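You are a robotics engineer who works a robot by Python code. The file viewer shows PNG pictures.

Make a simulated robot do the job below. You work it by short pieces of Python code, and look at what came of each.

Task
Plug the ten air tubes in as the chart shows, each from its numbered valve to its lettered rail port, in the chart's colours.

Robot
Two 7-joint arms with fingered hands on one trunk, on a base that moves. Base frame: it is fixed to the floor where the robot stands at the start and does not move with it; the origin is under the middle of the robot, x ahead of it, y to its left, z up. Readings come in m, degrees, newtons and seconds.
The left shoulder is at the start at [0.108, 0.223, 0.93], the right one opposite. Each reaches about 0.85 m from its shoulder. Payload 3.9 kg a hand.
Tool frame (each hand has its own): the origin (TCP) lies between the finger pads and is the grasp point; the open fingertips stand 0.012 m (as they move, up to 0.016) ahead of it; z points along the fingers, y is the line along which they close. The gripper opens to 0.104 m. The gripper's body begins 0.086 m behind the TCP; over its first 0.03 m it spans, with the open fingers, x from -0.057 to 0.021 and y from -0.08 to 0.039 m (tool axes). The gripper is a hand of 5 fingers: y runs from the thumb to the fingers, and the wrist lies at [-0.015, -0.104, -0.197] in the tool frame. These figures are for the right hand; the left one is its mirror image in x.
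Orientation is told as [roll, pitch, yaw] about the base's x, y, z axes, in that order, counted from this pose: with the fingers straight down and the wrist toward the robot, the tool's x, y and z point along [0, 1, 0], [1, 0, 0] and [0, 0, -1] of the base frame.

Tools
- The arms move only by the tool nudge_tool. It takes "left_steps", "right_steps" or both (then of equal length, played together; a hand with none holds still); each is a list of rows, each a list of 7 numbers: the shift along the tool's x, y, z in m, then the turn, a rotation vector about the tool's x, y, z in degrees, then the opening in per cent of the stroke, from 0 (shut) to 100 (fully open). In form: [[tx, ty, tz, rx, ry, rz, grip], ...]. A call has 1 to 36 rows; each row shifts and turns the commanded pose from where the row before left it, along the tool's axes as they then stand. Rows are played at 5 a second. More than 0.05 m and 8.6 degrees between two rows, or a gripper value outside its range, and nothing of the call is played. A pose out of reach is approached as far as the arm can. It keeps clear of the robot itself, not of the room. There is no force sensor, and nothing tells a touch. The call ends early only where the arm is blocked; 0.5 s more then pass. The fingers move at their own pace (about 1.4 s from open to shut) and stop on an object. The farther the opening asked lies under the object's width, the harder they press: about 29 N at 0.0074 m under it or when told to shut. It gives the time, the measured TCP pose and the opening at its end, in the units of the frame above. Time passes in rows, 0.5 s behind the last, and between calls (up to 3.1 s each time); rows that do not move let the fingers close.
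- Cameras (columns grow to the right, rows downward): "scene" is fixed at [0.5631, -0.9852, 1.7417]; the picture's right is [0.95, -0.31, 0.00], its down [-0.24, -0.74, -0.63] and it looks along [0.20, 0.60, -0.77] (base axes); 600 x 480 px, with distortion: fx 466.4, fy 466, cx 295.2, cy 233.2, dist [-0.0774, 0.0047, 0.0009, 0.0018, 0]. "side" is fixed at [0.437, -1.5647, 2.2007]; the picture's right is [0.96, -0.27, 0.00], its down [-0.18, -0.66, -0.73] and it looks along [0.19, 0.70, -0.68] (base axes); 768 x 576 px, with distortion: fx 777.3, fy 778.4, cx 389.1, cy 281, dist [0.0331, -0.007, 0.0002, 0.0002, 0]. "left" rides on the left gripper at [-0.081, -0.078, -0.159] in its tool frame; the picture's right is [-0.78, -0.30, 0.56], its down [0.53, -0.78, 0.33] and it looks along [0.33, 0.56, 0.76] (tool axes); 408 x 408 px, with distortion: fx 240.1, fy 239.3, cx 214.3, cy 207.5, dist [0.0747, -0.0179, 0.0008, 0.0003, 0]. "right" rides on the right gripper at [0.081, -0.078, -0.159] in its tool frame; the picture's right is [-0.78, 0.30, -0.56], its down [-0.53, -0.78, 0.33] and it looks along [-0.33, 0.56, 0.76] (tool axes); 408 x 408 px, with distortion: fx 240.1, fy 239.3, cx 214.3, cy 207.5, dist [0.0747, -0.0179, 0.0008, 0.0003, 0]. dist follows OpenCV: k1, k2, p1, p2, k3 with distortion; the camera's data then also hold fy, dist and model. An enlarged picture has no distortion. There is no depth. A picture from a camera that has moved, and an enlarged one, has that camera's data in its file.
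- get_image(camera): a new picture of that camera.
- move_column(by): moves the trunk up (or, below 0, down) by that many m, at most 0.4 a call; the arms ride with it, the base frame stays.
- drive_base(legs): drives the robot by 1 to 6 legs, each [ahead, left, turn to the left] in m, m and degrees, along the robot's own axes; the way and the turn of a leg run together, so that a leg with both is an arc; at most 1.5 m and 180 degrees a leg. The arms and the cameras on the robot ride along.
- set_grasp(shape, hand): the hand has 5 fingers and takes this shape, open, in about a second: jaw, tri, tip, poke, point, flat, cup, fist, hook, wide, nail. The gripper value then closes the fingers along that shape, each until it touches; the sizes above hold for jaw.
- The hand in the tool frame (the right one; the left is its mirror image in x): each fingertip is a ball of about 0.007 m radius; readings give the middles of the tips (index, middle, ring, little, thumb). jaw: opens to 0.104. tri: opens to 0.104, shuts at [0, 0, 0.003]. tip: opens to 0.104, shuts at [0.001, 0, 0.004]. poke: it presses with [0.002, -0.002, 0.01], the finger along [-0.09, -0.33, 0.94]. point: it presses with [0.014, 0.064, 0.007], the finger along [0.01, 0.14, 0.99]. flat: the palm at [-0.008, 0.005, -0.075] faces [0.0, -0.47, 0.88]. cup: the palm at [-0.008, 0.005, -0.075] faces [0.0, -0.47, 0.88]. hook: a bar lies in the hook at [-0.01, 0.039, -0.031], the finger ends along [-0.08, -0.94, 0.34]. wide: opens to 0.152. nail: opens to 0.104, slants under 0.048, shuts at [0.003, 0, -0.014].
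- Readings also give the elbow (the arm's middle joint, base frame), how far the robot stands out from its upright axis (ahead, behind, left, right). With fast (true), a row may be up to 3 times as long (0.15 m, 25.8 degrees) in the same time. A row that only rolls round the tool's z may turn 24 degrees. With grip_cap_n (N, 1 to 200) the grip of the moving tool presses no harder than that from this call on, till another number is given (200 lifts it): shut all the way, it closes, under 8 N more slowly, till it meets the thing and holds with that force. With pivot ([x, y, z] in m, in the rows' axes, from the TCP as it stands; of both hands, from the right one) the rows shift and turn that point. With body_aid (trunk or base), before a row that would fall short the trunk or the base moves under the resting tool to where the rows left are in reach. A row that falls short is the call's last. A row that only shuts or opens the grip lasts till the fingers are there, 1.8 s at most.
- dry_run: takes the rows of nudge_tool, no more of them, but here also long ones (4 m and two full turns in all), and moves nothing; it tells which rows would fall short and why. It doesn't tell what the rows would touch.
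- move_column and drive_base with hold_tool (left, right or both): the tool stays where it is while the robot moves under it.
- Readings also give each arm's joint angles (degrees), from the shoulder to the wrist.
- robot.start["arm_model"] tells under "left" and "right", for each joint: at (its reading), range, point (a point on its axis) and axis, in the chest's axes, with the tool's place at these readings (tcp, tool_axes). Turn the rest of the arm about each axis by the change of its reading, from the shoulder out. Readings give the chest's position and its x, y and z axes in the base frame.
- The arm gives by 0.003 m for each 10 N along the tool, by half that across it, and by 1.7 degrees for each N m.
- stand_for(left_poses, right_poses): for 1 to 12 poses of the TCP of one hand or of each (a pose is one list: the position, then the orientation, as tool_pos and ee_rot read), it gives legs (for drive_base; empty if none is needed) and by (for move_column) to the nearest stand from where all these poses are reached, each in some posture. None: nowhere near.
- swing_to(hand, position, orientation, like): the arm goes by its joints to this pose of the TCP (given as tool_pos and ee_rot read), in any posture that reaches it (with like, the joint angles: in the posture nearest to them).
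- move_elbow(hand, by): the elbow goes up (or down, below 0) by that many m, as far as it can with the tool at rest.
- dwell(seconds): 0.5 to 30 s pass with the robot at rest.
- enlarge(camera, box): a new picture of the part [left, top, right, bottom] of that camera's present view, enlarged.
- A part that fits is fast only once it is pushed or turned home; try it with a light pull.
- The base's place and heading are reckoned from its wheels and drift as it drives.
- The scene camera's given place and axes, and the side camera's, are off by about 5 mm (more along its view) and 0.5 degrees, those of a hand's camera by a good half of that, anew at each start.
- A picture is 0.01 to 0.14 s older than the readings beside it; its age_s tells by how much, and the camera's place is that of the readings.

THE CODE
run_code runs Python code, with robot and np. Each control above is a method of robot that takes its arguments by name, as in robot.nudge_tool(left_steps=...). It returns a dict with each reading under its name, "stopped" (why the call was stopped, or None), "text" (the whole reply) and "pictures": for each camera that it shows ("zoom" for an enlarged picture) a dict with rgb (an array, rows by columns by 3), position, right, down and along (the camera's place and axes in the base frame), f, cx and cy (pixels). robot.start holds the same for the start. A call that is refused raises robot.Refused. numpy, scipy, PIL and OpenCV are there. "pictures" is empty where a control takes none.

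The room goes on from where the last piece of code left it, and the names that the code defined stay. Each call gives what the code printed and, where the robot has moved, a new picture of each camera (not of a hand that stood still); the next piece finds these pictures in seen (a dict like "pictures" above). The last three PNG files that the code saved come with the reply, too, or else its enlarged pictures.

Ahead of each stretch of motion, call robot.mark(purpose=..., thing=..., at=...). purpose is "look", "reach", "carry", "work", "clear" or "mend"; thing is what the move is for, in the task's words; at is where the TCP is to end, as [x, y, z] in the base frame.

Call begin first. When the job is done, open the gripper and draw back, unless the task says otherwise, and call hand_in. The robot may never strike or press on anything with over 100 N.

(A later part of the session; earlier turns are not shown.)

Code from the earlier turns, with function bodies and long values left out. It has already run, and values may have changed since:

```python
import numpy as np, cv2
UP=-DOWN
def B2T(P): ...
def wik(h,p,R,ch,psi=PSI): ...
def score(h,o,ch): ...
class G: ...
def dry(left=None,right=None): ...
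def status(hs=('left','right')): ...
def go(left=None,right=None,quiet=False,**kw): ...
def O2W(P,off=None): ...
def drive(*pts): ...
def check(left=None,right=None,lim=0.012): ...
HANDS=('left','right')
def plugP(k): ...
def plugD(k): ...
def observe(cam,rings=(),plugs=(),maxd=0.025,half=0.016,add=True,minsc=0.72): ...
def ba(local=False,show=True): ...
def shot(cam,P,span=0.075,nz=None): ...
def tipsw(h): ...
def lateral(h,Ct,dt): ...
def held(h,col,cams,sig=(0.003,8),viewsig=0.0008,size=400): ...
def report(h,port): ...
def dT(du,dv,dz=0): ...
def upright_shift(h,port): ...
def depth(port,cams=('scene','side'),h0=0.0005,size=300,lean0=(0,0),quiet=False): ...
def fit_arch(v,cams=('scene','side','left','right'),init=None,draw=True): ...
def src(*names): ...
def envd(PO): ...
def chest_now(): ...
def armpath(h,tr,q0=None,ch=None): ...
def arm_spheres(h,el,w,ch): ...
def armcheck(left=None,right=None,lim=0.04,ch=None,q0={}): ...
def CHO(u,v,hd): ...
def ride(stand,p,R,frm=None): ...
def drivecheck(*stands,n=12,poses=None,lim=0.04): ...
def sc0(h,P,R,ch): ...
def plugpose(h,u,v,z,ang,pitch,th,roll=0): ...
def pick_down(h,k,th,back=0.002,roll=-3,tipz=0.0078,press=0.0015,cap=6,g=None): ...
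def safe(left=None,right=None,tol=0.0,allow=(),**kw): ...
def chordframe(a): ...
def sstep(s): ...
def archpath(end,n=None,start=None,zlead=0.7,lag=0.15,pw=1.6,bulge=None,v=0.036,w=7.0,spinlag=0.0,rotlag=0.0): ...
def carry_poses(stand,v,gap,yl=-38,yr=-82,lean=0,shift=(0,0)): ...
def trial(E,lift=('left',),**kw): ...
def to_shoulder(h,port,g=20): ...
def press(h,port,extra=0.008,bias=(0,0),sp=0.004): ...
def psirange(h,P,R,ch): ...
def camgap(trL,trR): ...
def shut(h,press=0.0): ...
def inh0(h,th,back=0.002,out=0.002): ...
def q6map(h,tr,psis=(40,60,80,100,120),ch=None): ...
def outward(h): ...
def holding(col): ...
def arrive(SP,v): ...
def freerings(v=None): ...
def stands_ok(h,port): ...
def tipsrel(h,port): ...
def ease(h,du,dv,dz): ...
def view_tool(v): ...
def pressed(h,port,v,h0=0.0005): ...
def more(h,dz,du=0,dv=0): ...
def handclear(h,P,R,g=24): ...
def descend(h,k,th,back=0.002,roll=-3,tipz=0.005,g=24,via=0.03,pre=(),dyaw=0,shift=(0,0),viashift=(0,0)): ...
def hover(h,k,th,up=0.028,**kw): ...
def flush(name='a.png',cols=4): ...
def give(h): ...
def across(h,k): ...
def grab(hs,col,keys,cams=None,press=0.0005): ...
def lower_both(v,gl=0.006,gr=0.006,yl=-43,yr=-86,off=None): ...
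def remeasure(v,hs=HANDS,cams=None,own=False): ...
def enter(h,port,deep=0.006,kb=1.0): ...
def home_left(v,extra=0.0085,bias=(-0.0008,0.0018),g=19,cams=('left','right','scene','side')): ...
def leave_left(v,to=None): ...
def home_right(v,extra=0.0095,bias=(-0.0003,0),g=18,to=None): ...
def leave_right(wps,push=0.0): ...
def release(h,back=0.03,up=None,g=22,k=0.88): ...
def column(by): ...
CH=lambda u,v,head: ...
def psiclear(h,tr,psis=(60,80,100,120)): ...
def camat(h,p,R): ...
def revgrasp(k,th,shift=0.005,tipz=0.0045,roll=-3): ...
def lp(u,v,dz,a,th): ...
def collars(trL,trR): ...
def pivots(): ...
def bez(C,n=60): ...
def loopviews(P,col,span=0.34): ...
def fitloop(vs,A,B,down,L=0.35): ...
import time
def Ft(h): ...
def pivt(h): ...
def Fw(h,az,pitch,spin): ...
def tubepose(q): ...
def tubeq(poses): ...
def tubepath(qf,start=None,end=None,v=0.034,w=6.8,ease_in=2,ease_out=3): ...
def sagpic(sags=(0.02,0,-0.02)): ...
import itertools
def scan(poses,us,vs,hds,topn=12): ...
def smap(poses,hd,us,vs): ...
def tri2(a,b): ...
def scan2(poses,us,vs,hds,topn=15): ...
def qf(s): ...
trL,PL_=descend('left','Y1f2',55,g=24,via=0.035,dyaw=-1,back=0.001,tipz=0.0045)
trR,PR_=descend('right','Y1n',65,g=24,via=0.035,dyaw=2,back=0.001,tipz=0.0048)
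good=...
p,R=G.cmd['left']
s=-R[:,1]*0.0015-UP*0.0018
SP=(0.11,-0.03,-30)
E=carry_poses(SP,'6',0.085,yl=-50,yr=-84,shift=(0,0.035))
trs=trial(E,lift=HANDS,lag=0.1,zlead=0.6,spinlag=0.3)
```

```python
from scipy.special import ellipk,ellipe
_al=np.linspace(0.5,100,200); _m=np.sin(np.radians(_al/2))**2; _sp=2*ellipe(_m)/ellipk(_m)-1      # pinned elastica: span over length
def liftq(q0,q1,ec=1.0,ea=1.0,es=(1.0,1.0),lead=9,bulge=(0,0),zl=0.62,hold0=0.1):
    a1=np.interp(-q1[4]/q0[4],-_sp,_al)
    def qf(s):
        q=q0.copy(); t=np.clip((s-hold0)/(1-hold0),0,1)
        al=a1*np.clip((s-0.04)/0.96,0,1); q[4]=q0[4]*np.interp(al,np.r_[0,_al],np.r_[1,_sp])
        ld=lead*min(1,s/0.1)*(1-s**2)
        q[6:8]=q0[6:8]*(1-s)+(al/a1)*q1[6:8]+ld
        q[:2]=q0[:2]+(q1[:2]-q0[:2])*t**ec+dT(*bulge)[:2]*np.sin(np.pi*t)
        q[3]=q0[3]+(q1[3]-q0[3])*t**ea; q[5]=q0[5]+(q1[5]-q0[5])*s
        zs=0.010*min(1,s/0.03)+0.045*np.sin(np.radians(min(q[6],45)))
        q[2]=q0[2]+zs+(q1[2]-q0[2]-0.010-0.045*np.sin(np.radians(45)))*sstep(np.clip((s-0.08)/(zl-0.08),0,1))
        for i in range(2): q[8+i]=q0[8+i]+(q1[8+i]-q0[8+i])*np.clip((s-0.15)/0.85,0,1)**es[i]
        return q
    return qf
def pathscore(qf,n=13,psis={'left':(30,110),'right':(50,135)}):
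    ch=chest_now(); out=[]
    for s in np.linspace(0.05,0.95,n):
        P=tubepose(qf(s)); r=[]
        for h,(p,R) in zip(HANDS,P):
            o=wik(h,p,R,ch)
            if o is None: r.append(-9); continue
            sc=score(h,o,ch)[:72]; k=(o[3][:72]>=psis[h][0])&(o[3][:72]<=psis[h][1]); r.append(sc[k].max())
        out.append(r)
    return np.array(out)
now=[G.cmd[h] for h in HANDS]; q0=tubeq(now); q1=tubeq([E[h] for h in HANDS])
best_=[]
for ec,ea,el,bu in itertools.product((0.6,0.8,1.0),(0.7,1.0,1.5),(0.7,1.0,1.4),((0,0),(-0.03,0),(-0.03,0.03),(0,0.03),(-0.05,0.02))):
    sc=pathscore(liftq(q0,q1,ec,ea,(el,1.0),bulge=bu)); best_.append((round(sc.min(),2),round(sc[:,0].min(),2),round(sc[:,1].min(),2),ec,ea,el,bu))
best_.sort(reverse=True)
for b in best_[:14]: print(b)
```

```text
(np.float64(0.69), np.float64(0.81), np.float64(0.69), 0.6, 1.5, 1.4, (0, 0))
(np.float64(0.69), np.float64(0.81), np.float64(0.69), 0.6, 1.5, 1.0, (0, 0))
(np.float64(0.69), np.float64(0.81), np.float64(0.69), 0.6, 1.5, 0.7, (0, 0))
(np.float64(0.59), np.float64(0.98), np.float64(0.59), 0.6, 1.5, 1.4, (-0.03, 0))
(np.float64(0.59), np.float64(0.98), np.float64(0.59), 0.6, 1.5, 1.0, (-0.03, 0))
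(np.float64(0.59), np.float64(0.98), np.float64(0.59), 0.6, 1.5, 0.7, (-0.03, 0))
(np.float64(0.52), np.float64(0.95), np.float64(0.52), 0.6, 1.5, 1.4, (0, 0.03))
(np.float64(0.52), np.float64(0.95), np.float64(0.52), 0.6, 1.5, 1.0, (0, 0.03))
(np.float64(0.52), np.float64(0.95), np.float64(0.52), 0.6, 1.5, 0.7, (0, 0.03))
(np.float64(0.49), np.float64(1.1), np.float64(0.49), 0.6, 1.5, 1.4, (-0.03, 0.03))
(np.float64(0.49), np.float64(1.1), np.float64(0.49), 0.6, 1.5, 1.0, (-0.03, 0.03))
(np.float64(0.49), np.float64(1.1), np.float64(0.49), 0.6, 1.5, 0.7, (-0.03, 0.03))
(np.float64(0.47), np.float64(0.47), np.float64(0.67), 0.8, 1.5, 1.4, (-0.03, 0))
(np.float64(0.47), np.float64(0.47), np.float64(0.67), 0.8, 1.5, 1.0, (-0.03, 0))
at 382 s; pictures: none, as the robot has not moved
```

```python
def shaped(base,x,idx=(0,1,2,3,5,8,9),scl=(0.03,0.03,0.02,8,0.03,12,12)):
    x=np.array(x).reshape(len(idx),2)
    def qf(s):
        q=base(s); t=np.clip((s-0.08)/0.92,0,1); w=sstep(np.clip(t/0.25,0,1))*0.5+0.5; b=np.array([np.sin(np.pi*t),np.sin(2*np.pi*t)])*w
        for k,(i,sc) in enumerate(zip(idx,scl)): q[i]+=sc*(x[k]@b)
        return q
    return qf
def optlift(base,iters=25,pop=40,cap=1.6,reg=0.03,seed=0,extra=None):
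    rng=np.random.default_rng(seed); m=np.zeros(14); sd=np.ones(14)*0.7; bestx=(-99,m)
    for it in range(iters):
        X=m+rng.normal(size=(pop,14))*sd; X[0]=bestx[1]; F=[]
        for x in X:
            qf=shaped(base,x); sc=np.clip(pathscore(qf,11),-1,cap); zmin=min(qf(s)[2]-abs(qf(s)[5])/2-(base(s)[2]-abs(base(s)[5])/2) for s in (0.15,0.25,0.4))
            F.append(sc.min()+0.3*sc.mean()-reg*(x@x)+min(0,zmin+0.005)*60+(extra(qf) if extra else 0))
        o=np.argsort(F)[::-1]; el=X[o[:8]]; m=el.mean(0); sd=0.6*sd+0.4*(el.std(0)+0.03)
        if F[o[0]]>bestx[0]: bestx=(F[o[0]],X[o[0]].copy())
    return shaped(base,bestx[1]),bestx
t0=time.time(); base=liftq(q0,q1,0.7,1.4,(1.0,1.0)); qf,bx=optlift(base); print(time.time()-t0,bx[1].round(1)); print(pathscore(qf).T.round(2))
trs=tubepath(qf,start=now,end=[E[h] for h in HANDS],ease_in=2); print(len(trs[0]))
for a,b in zip(*trs): print(tubeq([a[:2],b[:2]]).round(3))
camgap(*trs); check(*trs); armcheck(*trs); o=dry(*trs); q6map('left',trs[0],(40,60,80)); q6map('right',trs[1],(60,80,100))
```

```text
23.957548141479492 [ 0.4 -0.9 -0.2  0.  -0.4  0.3  1.   0.1  0.3 -0.4 -0.5 -0.3 -0.6  0.7]
[[1.42 1.14 2.31 3.21 3.57 3.6  3.35 2.91 2.36 1.95 1.92 2.32 2.94]
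 [1.31 1.61 1.67 1.64 1.72 1.56 1.45 1.43 1.44 1.43 1.37 1.33 1.33]]
20
[ 0.725  0.469  0.86  20.791  0.346 -0.001  1.985  0.999 -2.996  2.936]
[ 0.725  0.469  0.867 20.791  0.346 -0.     6.521  5.575 -2.957  2.703]
[ 0.724  0.469  0.873 21.024  0.346  0.    13.801 12.904 -3.254  2.561]
[ 0.706  0.47   0.886 21.387  0.343  0.    19.726 18.894 -5.369  3.13 ]
[  0.694   0.471   0.9    21.611   0.341  -0.     23.792  23.008 -10.557   2.047]
[  0.684   0.471   0.918  21.851   0.337  -0.     27.822  27.083 -15.935   0.789]
[  0.676   0.471   0.939  21.751   0.333   0.001  32.257  31.567 -21.415  -1.336]
[  0.673   0.471   0.963  20.752   0.326   0.004  37.084  36.446 -26.183  -4.799]
[  0.674   0.471   0.991  18.907   0.317   0.009  42.718  42.141 -30.887  -9.922]
[  0.678   0.471   1.011  16.615   0.307   0.014  47.85   47.329 -34.493 -15.33 ]
[  0.685   0.471   1.026  13.531   0.295   0.021  53.338  52.878 -37.826 -21.415]
[  0.691   0.472   1.032   9.876   0.282   0.027  58.749  58.352 -40.868 -27.104]
[  0.694   0.473   1.03    5.044   0.265   0.032  64.899  64.575 -44.441 -32.365]
[  0.691   0.474   1.03   -0.33    0.246   0.035  70.947  70.698 -48.474 -35.563]
[  0.683   0.476   1.032  -5.337   0.228   0.034  76.107  75.924 -52.525 -36.452]
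[  0.67    0.478   1.035 -10.187   0.211   0.031  80.803  80.681 -56.735 -35.847]
[  0.657   0.48    1.038 -14.362   0.196   0.028  84.667  84.596 -60.524 -34.541]
[  0.646   0.481   1.04  -17.774   0.184   0.025  87.725  87.695 -63.674 -33.173]
[  0.64    0.482   1.042 -19.5     0.177   0.023  89.243  89.233 -65.269 -32.438]
[  0.637   0.482   1.042 -20.368   0.174   0.022  90.     90.    -66.068 -32.068]
[35, 51, 81, 106, 123, 139, 156, 175, 196, 216, 235, 251, 256, 231, 209, 189, 171, 157, 150, 146]
check(20 rows): left table ttip 3.9mm@0; right table ttip 5.3mm@0; both hands cam/cam 35.3mm@0
arms: both arms 35@0; right joint margin 7@16 | left end q [ 54  18 -29  61  85 -67  11] elb [0.75 0.64 1.07] | right end q [  53   15  -91  121  -19 -108  162] elb [0.34 0.19 1.05]
dry(20 rows): every row is in reach
left fingertips at the last pose, as now bent (base frame): [[0.726, 0.445, 1.034], [0.752, 0.492, 1.059], [0.761, 0.505, 1.05], [0.768, 0.514, 1.044], [0.712, 0.464, 1.033]]
right fingertips at the last pose, as now bent (base frame): [[0.555, 0.502, 1.015], [0.499, 0.503, 1.028], [0.485, 0.504, 1.018], [0.475, 0.503, 1.009], [0.548, 0.524, 1.013]]
40   35/ -33   56/ -38   56/ -47   58/ -47   66/ -48   77/ -50   90/ -54   95/ -59   93/ -62   90/ -63
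60   47/ -29   74/ -35   71/ -40   70/ -37   79/ -37   94/ -40  110/ -47  115/ -53  112/ -53  109/ -53
80   58/ -25   93/ -32   87/ -32   84/ -27   95/ -27  114/ -31  132/ -41  138/ -47  134/ -45  130/ -44
60   18/-118   18/-116   18/-116   21/-115   28/-109   33/ -97   25/ -82    5/ -81  -13/ -94  -20/-105
80   39/-113   37/-109   36/-109   37/-107   41/ -99   42/ -86   30/ -73   10/ -78   -3/ -97   -6/-109
100   58/-104   54/ -99   51/ -98   49/ -95   50/ -86   48/ -73   33/ -64   14/ -75    8/ -96    9/-108
at 382 s; pictures: scene, side
```

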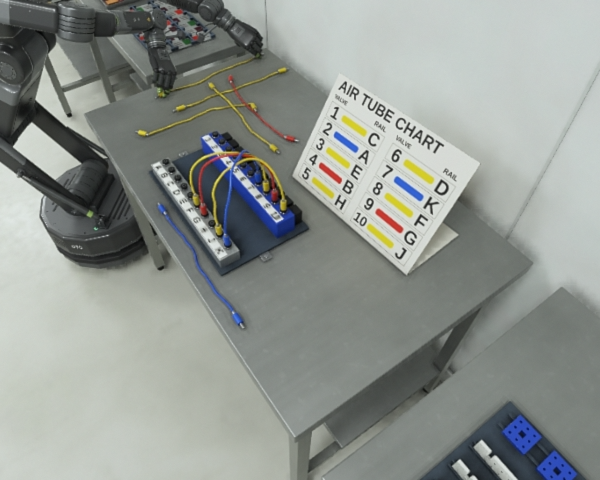

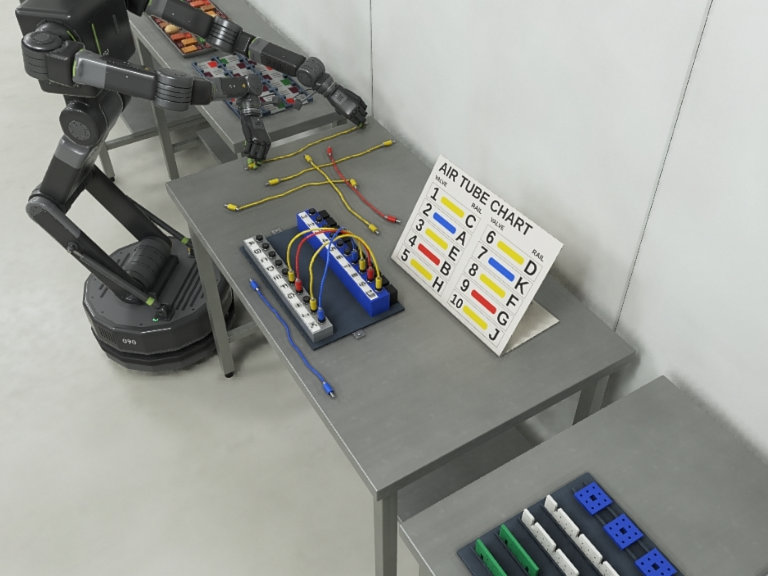

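```python
robot.mark(purpose='carry',thing='yellow air tube from valve 6 to rail port D',at=[float(x) for x in G.po['6']+UP*0.11])
safe(*trs); G.ims=[]; print(holding('Y')); flush('a.png',3)
A,B=pivots(); G.ims=[]
for cam in ('scene','side'):
    c=shot(cam,(A+B)/2+UP*0.02,span=0.36); im=c['rgb']; G.ims.append(cv2.resize(im,(800,int(800*im.shape[0]/im.shape[1])),interpolation=cv2.INTER_CUBIC))
flush('b.png',2)
```

```text
check(20 rows): left table ttip 3.9mm@0; right table ttip 5.3mm@0; both hands cam/cam 35.3mm@0
arms: both arms 35@0; right joint margin 7@16 | left end q [ 54  18 -29  61  85 -67  11] elb [0.75 0.64 1.07] | right end q [  53   15  -91  121  -19 -108  162] elb [0.34 0.19 1.05]
left T [0.8231 0.2353 1.0369] err mm [3.  0.2 0. ] deg 0.29 open 0.0043 q [ 54  19 -29  61  85 -67  11] elb [0.74 0.65 1.07]
right T [0.6703 0.3352 1.0149] err mm [-1.2  0.5 -0.2] deg 0.28 open 0.0077 q [  46   15  -85  121  -24 -106  155] elb [0.32 0.21 1.02]
left in hand [-2.  -1.1  6.1] theta 51.2 side 4.7 dirT [-0.012 -0.1   -0.995] sd [0.5 0.8 0.6 1.2 0.5] shift [[0.5, 0.4], [0.2, -0.2], [0.5, -0.1]] [179, 56, 64]
  plug against the tips: outward 3.1, along -0.5, across 1.6 mm
right in hand [ 0.8 -2.3  7. ] theta 65.4 side 5.1 dirT [-0.003 -0.075 -0.997] sd [0.5 0.8 0.6 1.5 0.9] shift [[-0.7, -0.2], [-0.5, 0.3], [-0.1, 0.3]] [172, 40, 46]
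  plug against the tips: outward 3.7, along 0.4, across -0.0 mm
False
at 386 s; pictures: scene, right, left, side, a.png, b.png
```

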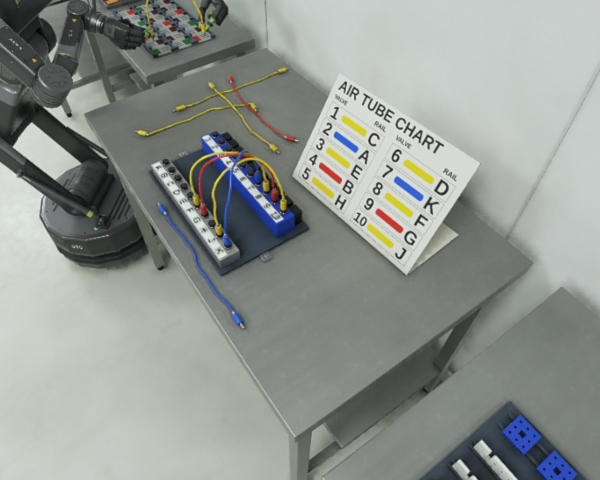

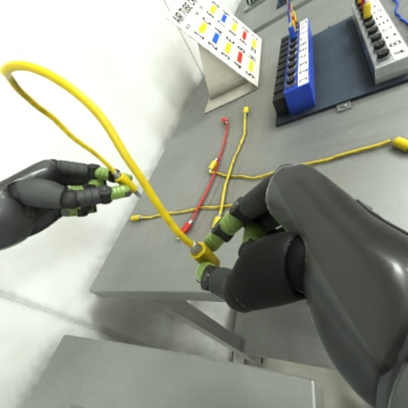

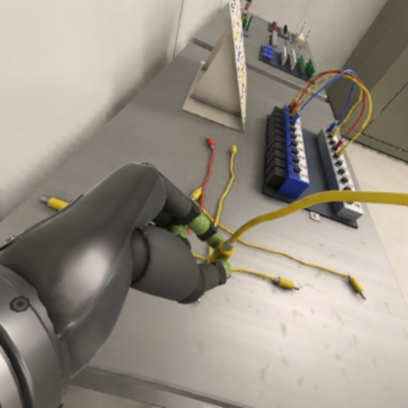

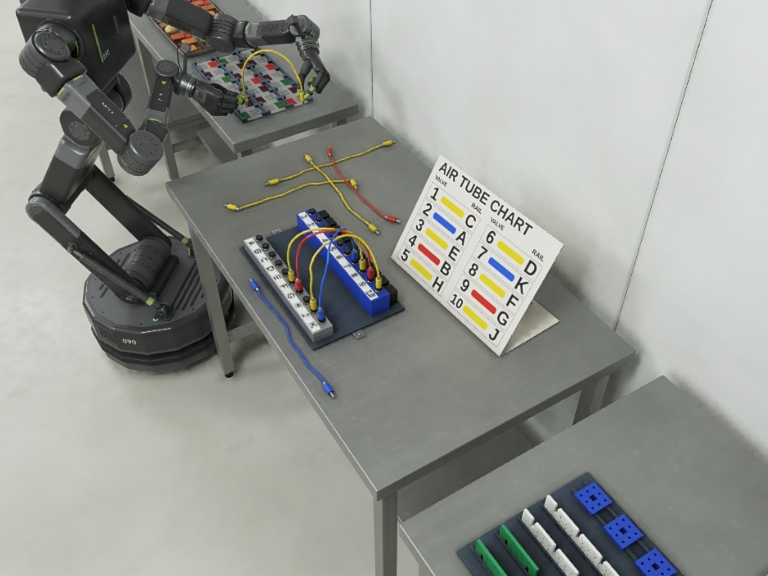

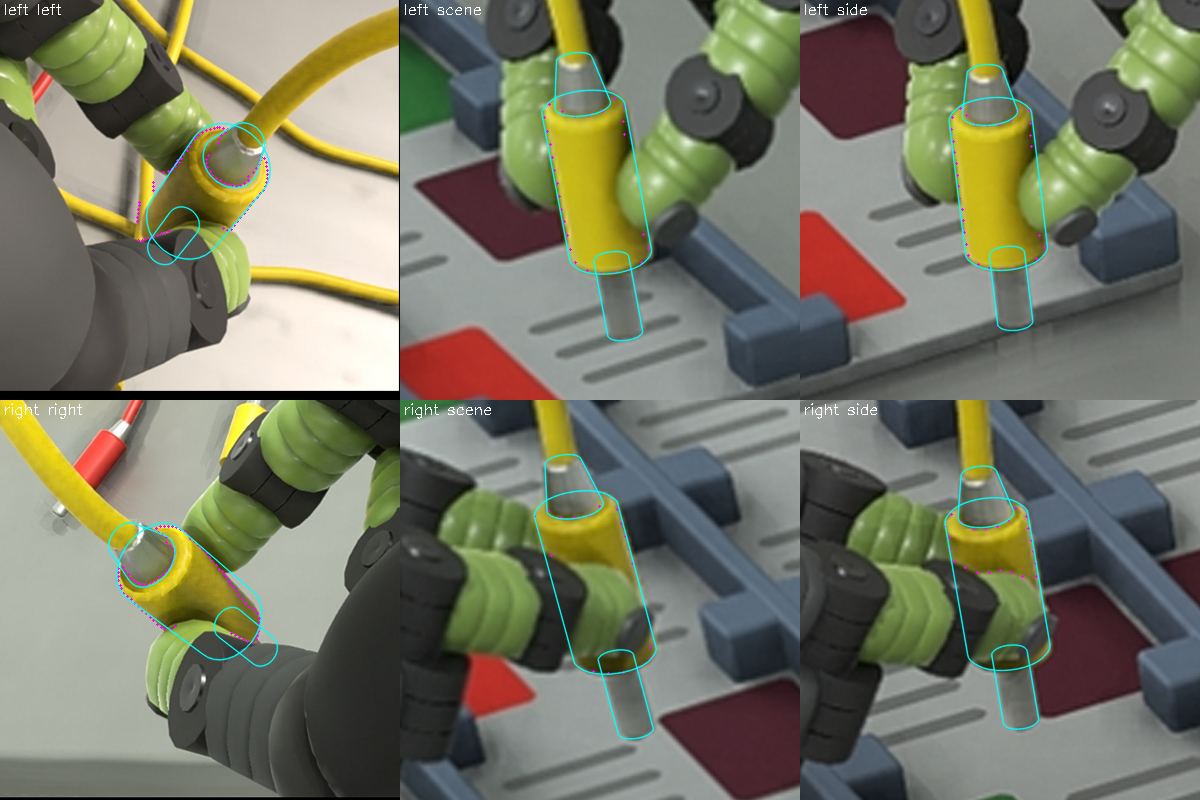

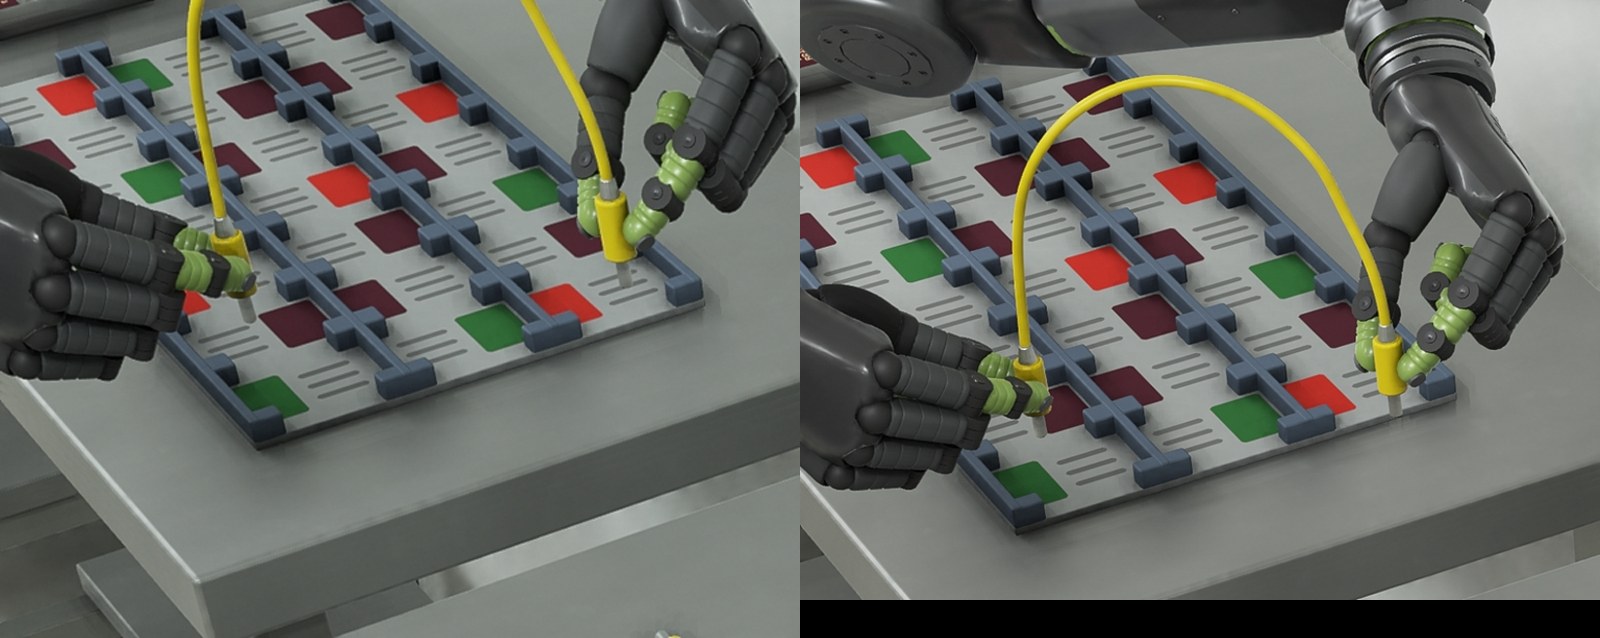

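```python
path=[(0.195,0.535,-41),(0.095,0.37,-38),(0.095,0.15,-33),SP]
for s in path: print(s,[B2T(O2W(ride(s,*G.cmd[h])[0])).round(3) for h in HANDS])
drivecheck(*path); drive(*path)
free=[k for k in G.po if k not in G.done]
for h in HANDS: observe(h,rings=free,half=0.016)
ba(local=True); G.ims=[]
print(holding('Y')); report('left','6'); report('right','D'); status(); flush('a.png',3)
```

```text
(0.195, 0.535, -41) [array([0.687, 0.176, 1.037]), array([0.539, 0.276, 1.015])]
(0.095, 0.37, -38) [array([0.605, 0.037, 1.037]), array([0.452, 0.129, 1.015])]
(0.095, 0.15, -33) [array([ 0.632, -0.137,  1.037]), array([ 0.471, -0.059,  1.015])]
(0.11, -0.03, -30) [array([ 0.661, -0.289,  1.037]), array([ 0.497, -0.219,  1.015])]
drive: clear
base [  0.11  -0.02 -29.84] None
left 3(-0.2,5.3) 4(0.0,5.3) H(0.4,4.3)
right 1(0.2,8.0) A(0.2,7.4) 2(0.3,8.1) B(0.4,7.5) 3(0.6,8.1) 4(0.6,8.1) 6(0.8,8.2)
off [ -0.8 -15.3] -1.02 rms 0.29
 nz left [-0.7  0.4 -0.3] [-0.08 -0.05  0.06]
 nz right [ 0.6 -0.6  0.1] [ 0.05  0.07 -0.01]
left in hand [-1.8 -1.3  6.3] theta 51.7 side 3.4 dirT [-0.003 -0.079 -0.997] sd [0.4 0.7 0.7 0.9 0.5] shift [[0.4, 0.3], [0.0, -0.2], [0.4, -0.2]] [177, 79, 81]
  plug against the tips: outward 3.2, along -0.3, across 1.4 mm
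right in hand [ 1.  -3.3  6.4] theta 64.1 side 2.8 dirT [ 0.031 -0.036 -0.999] sd [0.5 0.7 0.7 0.9 0.8] shift [[0.0, -0.0], [-0.1, 0.0], [0.2, -0.0]] [168, 61, 60]
  plug against the tips: outward 3.2, along -0.0, across -1.1 mm
False
  left -> 6: tip off (u,v) -3.94 38.11, height 84.72 mm; lean -0.2 -4.5 deg
  right -> D: tip off (u,v) -2.24 38.96, height 86.80 mm; lean 1.8 -2.1 deg
left T [ 0.6632 -0.2689  1.0366] err mm [ 0.3 -0.  -0.4] deg 0.04 open 0.0043 q [ 54  19 -29  62  85 -66  12] elb [0.51 0.12 1.07]
right T [ 0.4967 -0.201   1.0156] err mm [0. 0. 0.] deg 0.00 open 0.0093 q [  46   15  -85  121  -24 -106  155] elb [ 0.18 -0.39  1.02]
at 392 s; pictures: scene, right, left, side, a.png
```

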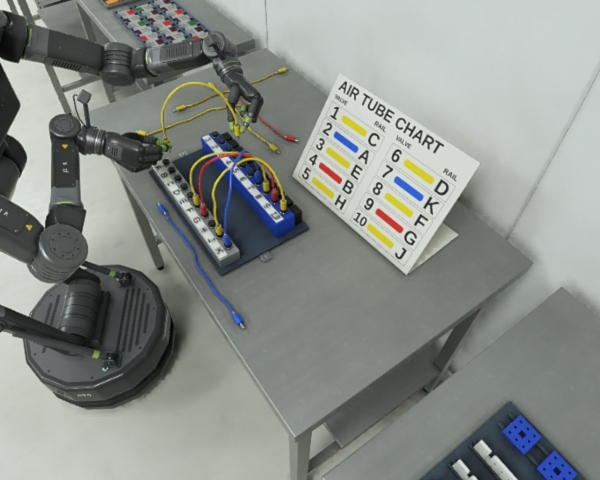

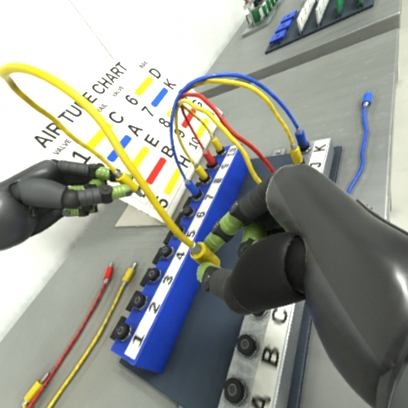

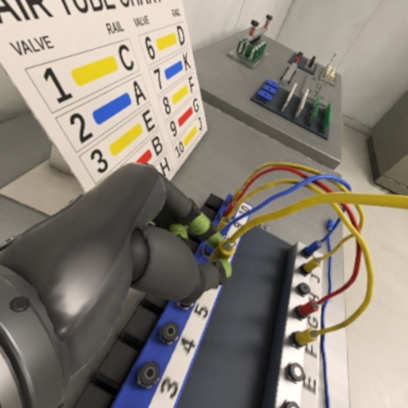

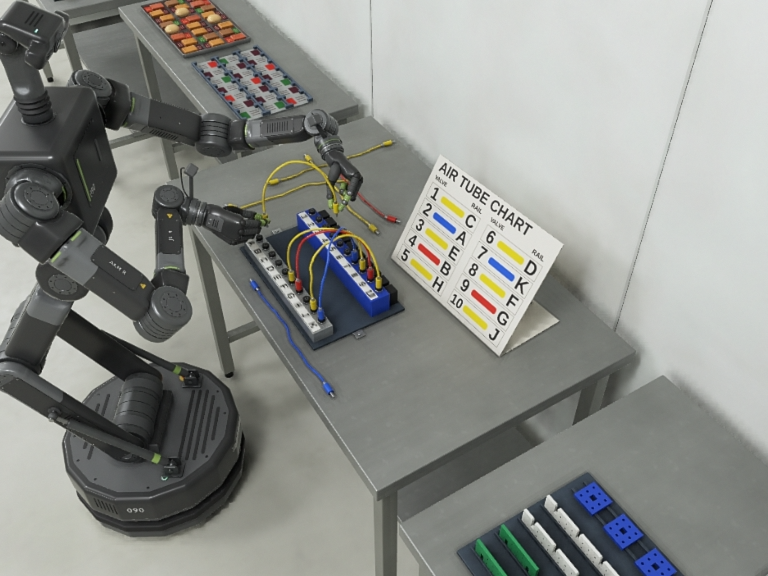

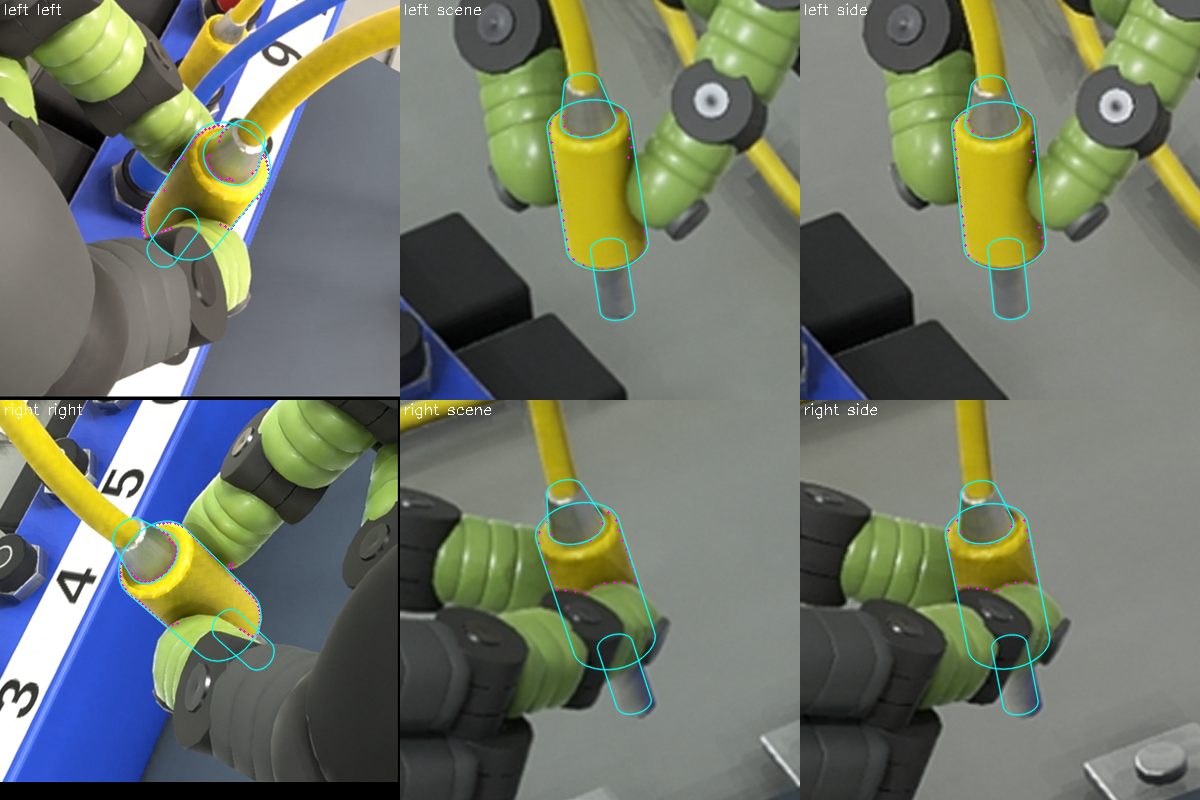

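```python
trs=lower_both('6',yl=-43,yr=-86); camgap(*trs); o=dry(*trs)
robot.mark(purpose='carry',thing='yellow air tube from valve 6 to rail port D',at=[float(x) for x in G.po['6']+UP*0.03])
safe(*trs); G.ims=[]; remeasure('6'); G.ims=G.ims[-8:]; flush('a.png',4)
```

```text
[147, 147, 146, 146, 146, 146, 146, 146]
dry(8 rows): every row is in reach
left fingertips at the last pose, as now bent (base frame): [[0.734, -0.117, 0.955], [0.747, -0.065, 0.986], [0.752, -0.05, 0.977], [0.755, -0.038, 0.971], [0.714, -0.104, 0.955]]
right fingertips at the last pose, as now bent (base frame): [[0.554, -0.099, 0.933], [0.497, -0.107, 0.951], [0.483, -0.111, 0.939], [0.472, -0.113, 0.931], [0.544, -0.077, 0.932]]
check(8 rows): clear
arms: clear | left end q [ 52  13 -32  53  77 -57  13] elb [0.49 0.08 1.06] | right end q [ 40  21 -84 113 -26 -93 162] elb [ 0.13 -0.41  1.  ]
left T [ 0.6675 -0.3081  0.9578] err mm [ 0.3  0.3 -0.7] deg 0.27 open 0.0043 q [ 52  13 -33  54  77 -56  14] elb [0.49 0.09 1.05]
right T [ 0.4995 -0.2413  0.9364] err mm [-0.7 -0.7  1.5] deg 0.40 open 0.0094 q [ 30  19 -74 113 -33 -88 153] elb [ 0.1  -0.38  0.97]
left 4(0.3,-0.3) H(-0.2,-1.7)
right 1(0.8,1.7) 2(1.2,1.5) B(0.0,0.9) 3(1.3,1.3) C(0.2,0.7) 4(1.6,1.0) 5(1.9,0.8) H(1.0,-0.6)
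left in hand [-1.6 -1.5  6.5] theta 52.8 side 2.0 dirT [-0.005  0.034 -0.999] sd [0.5 0.5 0.6 1.  0.5] shift [[0.3, 0.2], [0.0, -0.1], [-0.0, -0.2], [0.0, -0.3]] [172, 101, 56, 65]
  plug against the tips: outward 3.3, along -0.2, across 1.2 mm
  left -> 6: tip off (u,v) -0.92 0.48, height 4.81 mm; lean -0.3 2.0 deg
right in hand [ 1.8 -3.5  6.7] theta 62.6 side -0.0 dirT [ 0.025  0.049 -0.998] sd [0.5 0.7 0.7 0.9 0.7] shift [[-0.0, -0.0], [-0.1, 0.2], [-0.0, -0.1]] [160, 63, 66]
  plug against the tips: outward 4.1, along -0.1, across -1.3 mm
  right -> D: tip off (u,v) 1.24 1.25, height 7.06 mm; lean 1.5 2.8 deg
at 394 s; pictures: scene, right, left, side, a.png
```

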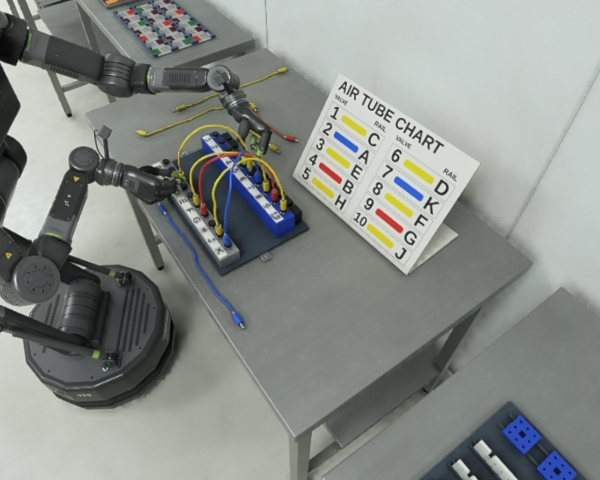

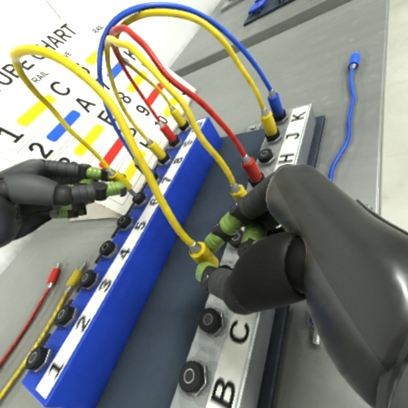

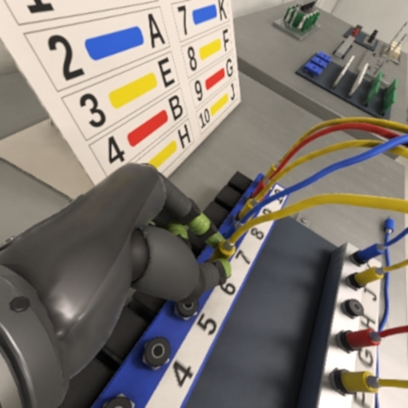

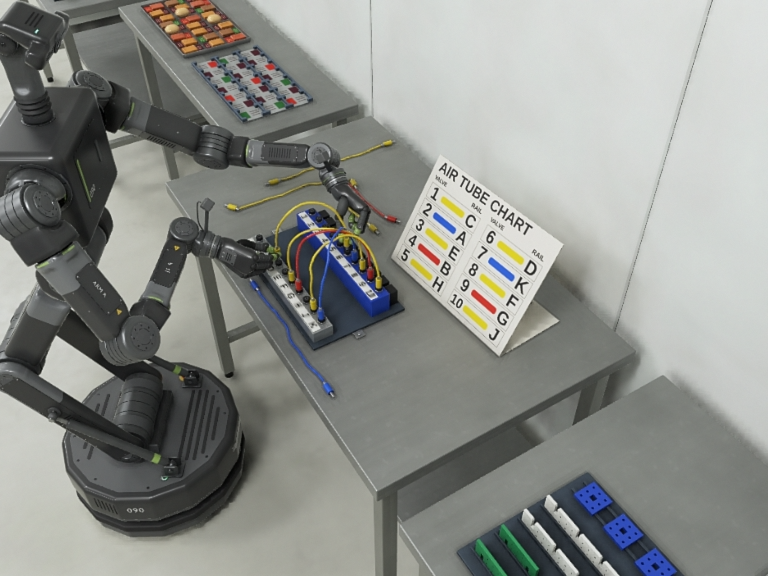

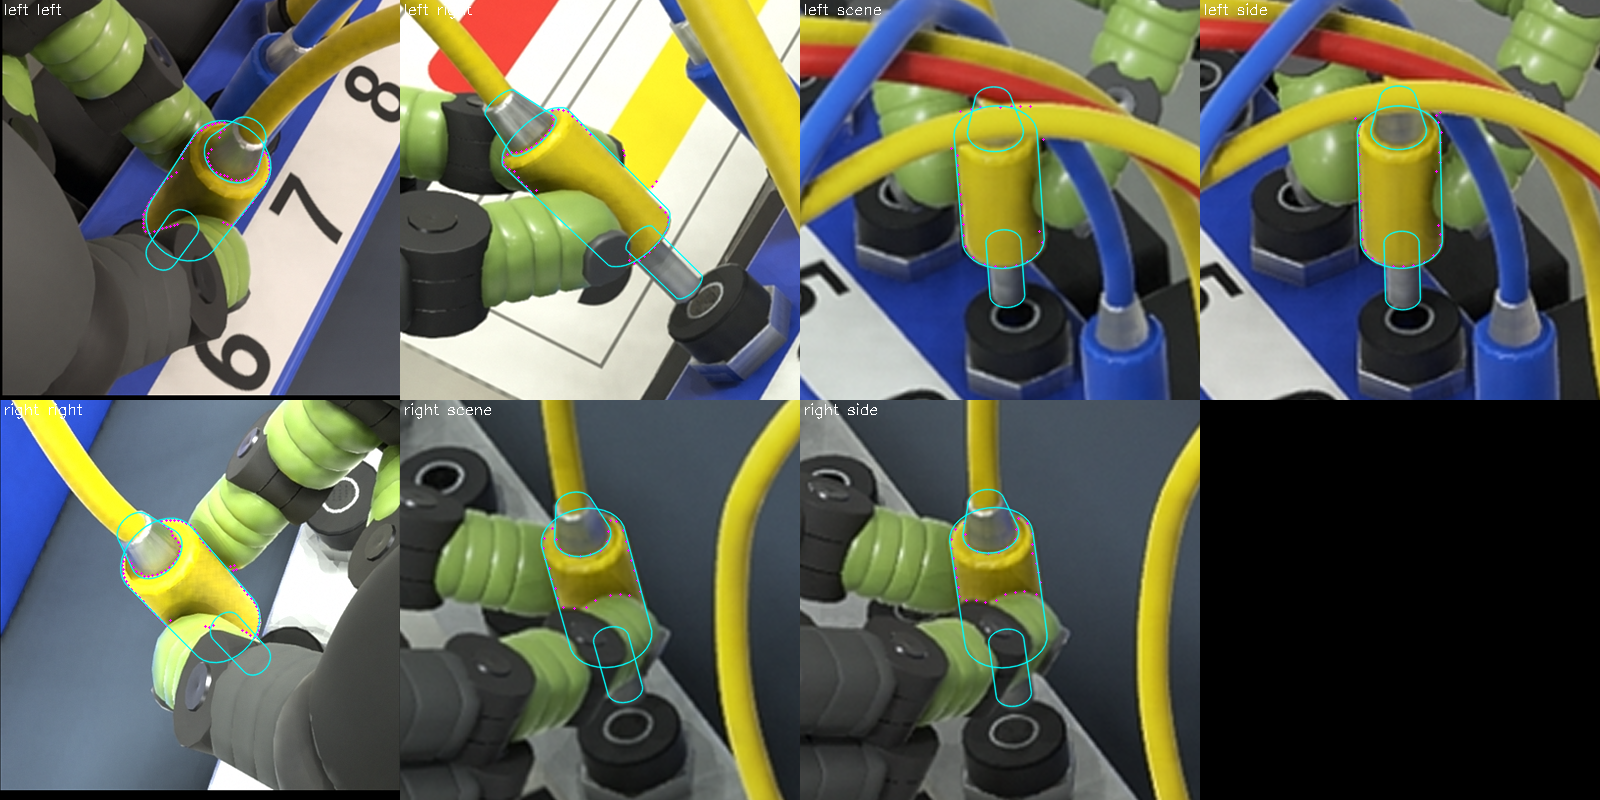

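```python
robot.mark(purpose='work',thing='yellow air tube, plugs into valve 6 and rail port D',at=[float(x) for x in G.po['6']+UP*0.02])
safe(enter('left','6'),enter('right','D'),allow=('ports',)); G.ims=[]; remeasure('6'); G.ims=G.ims[-7:]; flush('a.png',4)
```

```text
check(6 rows): clear
arms: clear | left end q [ 52  12 -32  51  79 -55   9] elb [0.49 0.08 1.05] | right end q [ 29  19 -74 111 -34 -88 153] elb [ 0.1  -0.38  0.97]
left T [ 0.6674 -0.3073  0.949 ] err mm [-0.4  1.7  1.3] deg 0.18 open 0.004 q [ 51  12 -32  52  78 -55  10] elb [0.48 0.09 1.05]
right T [ 0.4985 -0.2418  0.9234] err mm [-0.9 -1.   1.2] deg 0.32 open 0.0102 q [ 29  19 -74 112 -34 -88 153] elb [ 0.1  -0.38  0.97]
left 4(-0.4,0.6) H(-0.7,-0.4)
right 1(-0.4,0.3) 2(-0.2,0.3) B(-0.1,0.2) 3(-0.3,0.3) C(-0.1,0.2) 4(-0.3,0.4) 5(-0.1,0.4) H(0.1,0.3)
left in hand [-2.7 -1.9  6.4] theta 52.5 side 2.4 dirT [-0.001 -0.004 -1.   ] sd [0.5 0.5 0.5 0.8 0.5] shift [[0.3, 0.1], [-0.1, -0.0], [-0.1, -0.1], [0.1, -0.1]] [162, 101, 64, 80]
  plug against the tips: outward 3.5, along -0.3, across 0.4 mm
  left -> 6: tip off (u,v) -1.04 -1.19, height -2.57 mm; lean -0.1 -0.2 deg
right in hand [ 3.8 -4.2  5.9] theta 62.6 side 1.8 dirT [ 0.01  -0.013 -1.   ] sd [0.5 0.7 0.7 0.8 0.7] shift [[-0.1, 0.0], [-0.1, 0.1], [-0.0, 0.0]] [167, 61, 62]
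  plug against the tips: outward 4.6, along -1.5, across -0.4 mm
  right -> D: tip off (u,v) -0.32 0.08, height -2.97 mm; lean 0.6 -0.7 deg
at 396 s; pictures: scene, right, left, side, a.png
```

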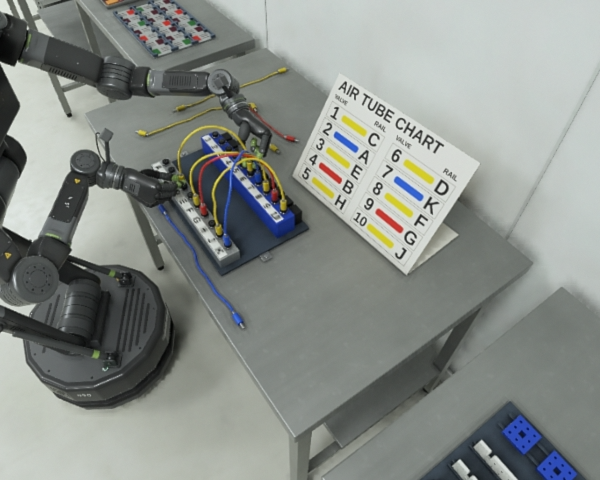

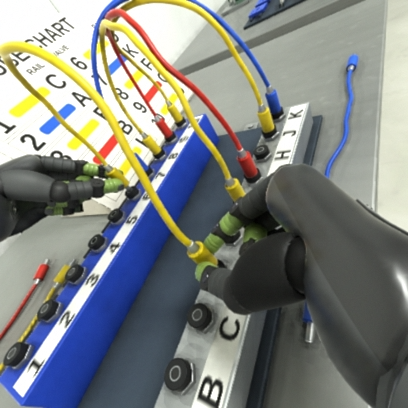

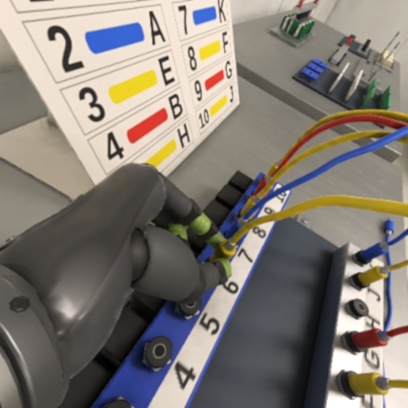

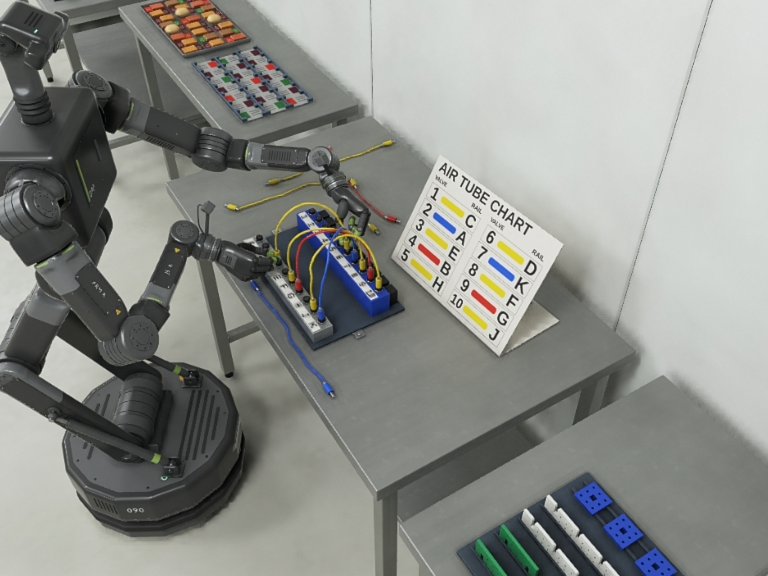

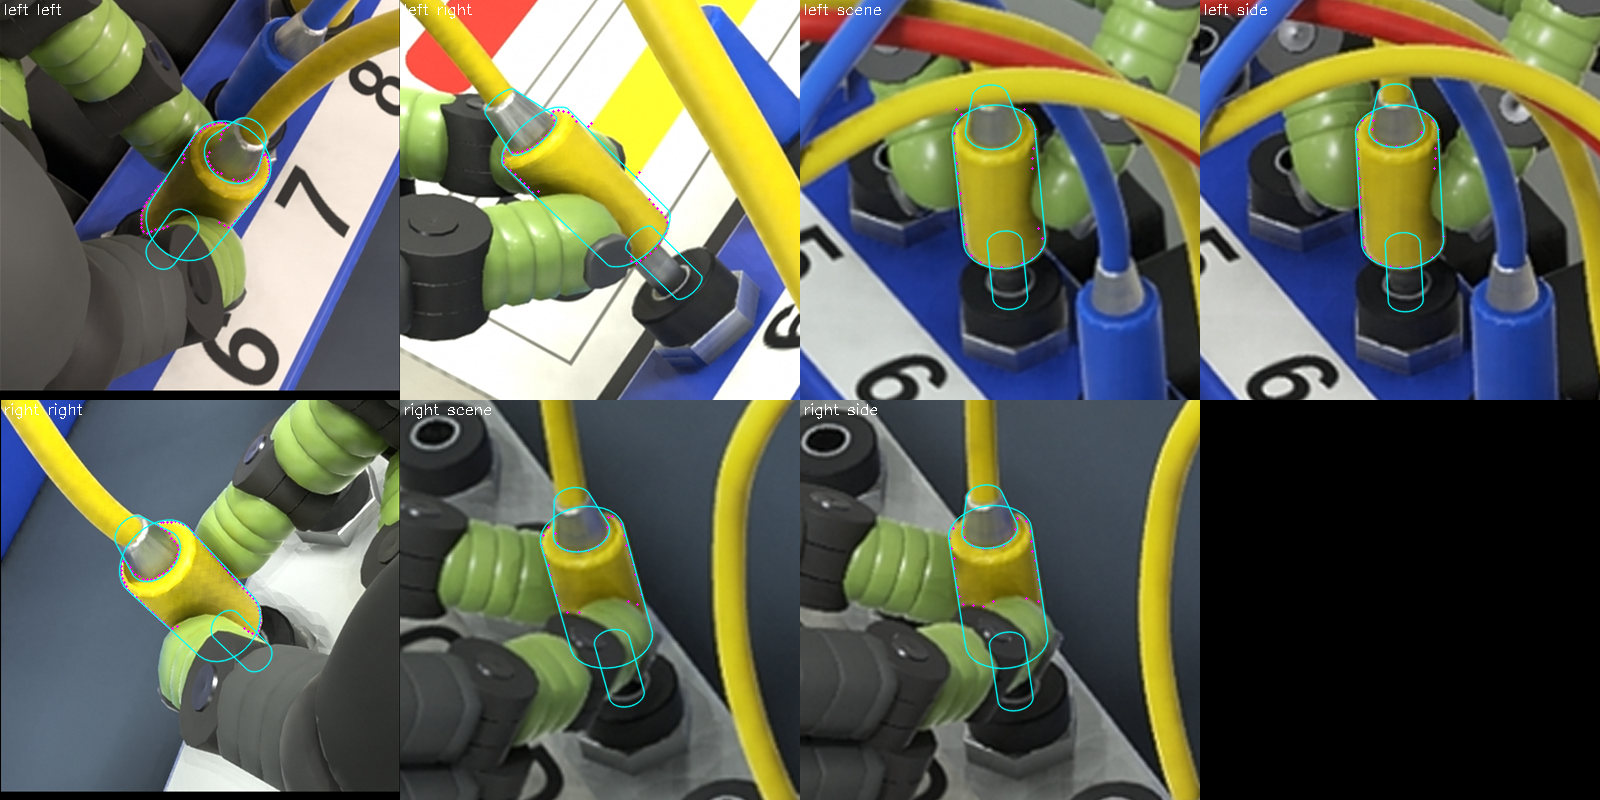

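```python
robot.mark(purpose='work',thing='yellow air tube, plug in valve 6',at=[float(x) for x in G.po['6']+UP*0.03])
G.ims=[]; print(home_left('6',bias=(0.0005,0.0015))); G.ims=G.ims[-7:]; flush('a.png',4)
```

```text
check(7 rows): clear
arms: clear | left end q [ 52  13 -32  54  78 -56  13] elb [0.49 0.08 1.06]
left T [ 0.6622 -0.3119  0.9679] err mm [-0.9  0.3 -0.2] deg 0.15 open 0.0199 q [ 51  13 -32  56  77 -56  14] elb [0.49 0.09 1.05]
right 1(-0.2,0.0) 2(-0.1,0.1) B(0.0,0.1) 3(-0.1,0.1) C(0.1,0.1) 4(-0.1,0.2) 5(0.1,0.2) H(0.2,0.0)
left 4(0.0,-0.6) H(0.0,-0.7)
  left -> 6: tip off (u,v) -0.12 -0.31, height -2.85 mm; lean -3.7 -3.7 deg
  plug against the tips: outward -6.9, along -0.1, across 0.1 mm
   [182, 93, 70, 89] [[0.1, 0.2], [0.1, -0.3], [-0.1, -0.1], [0.2, 0.0]]
shift [-1.9 -0.7  0. ] remaining 9.9
check(10 rows): clear
arms: clear | left end q [ 52  12 -32  52  79 -55  10] elb [0.49 0.08 1.05]
left T [ 0.6675 -0.3093  0.9588] err mm [1.4 0.1 7.2] deg 0.58 open 0.0001 q [ 51  12 -31  53  78 -55  11] elb [0.48 0.09 1.06]
right 1(0.8,0.4) 2(0.7,0.3) B(0.9,0.4) 3(0.6,0.3) C(0.9,0.3) 4(0.6,0.3) 5(0.6,0.4) H(0.8,0.1)
left 4(0.6,-0.3) 5(0.6,-0.3) H(0.0,-0.9)
6: sleeve -0.84 mm above the collar, lean -2.7 -2.3 [105, 73, 76]
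  tips rel port: index [ 5.  -5.3 31.6] thumb [-4.6  7.7 32.5] mid [ 0.2  1.2 32. ] tcp [ 4.9  1.4 34.4]
  give 7.2
True
at 402 s; pictures: scene, left, side, a.png
```

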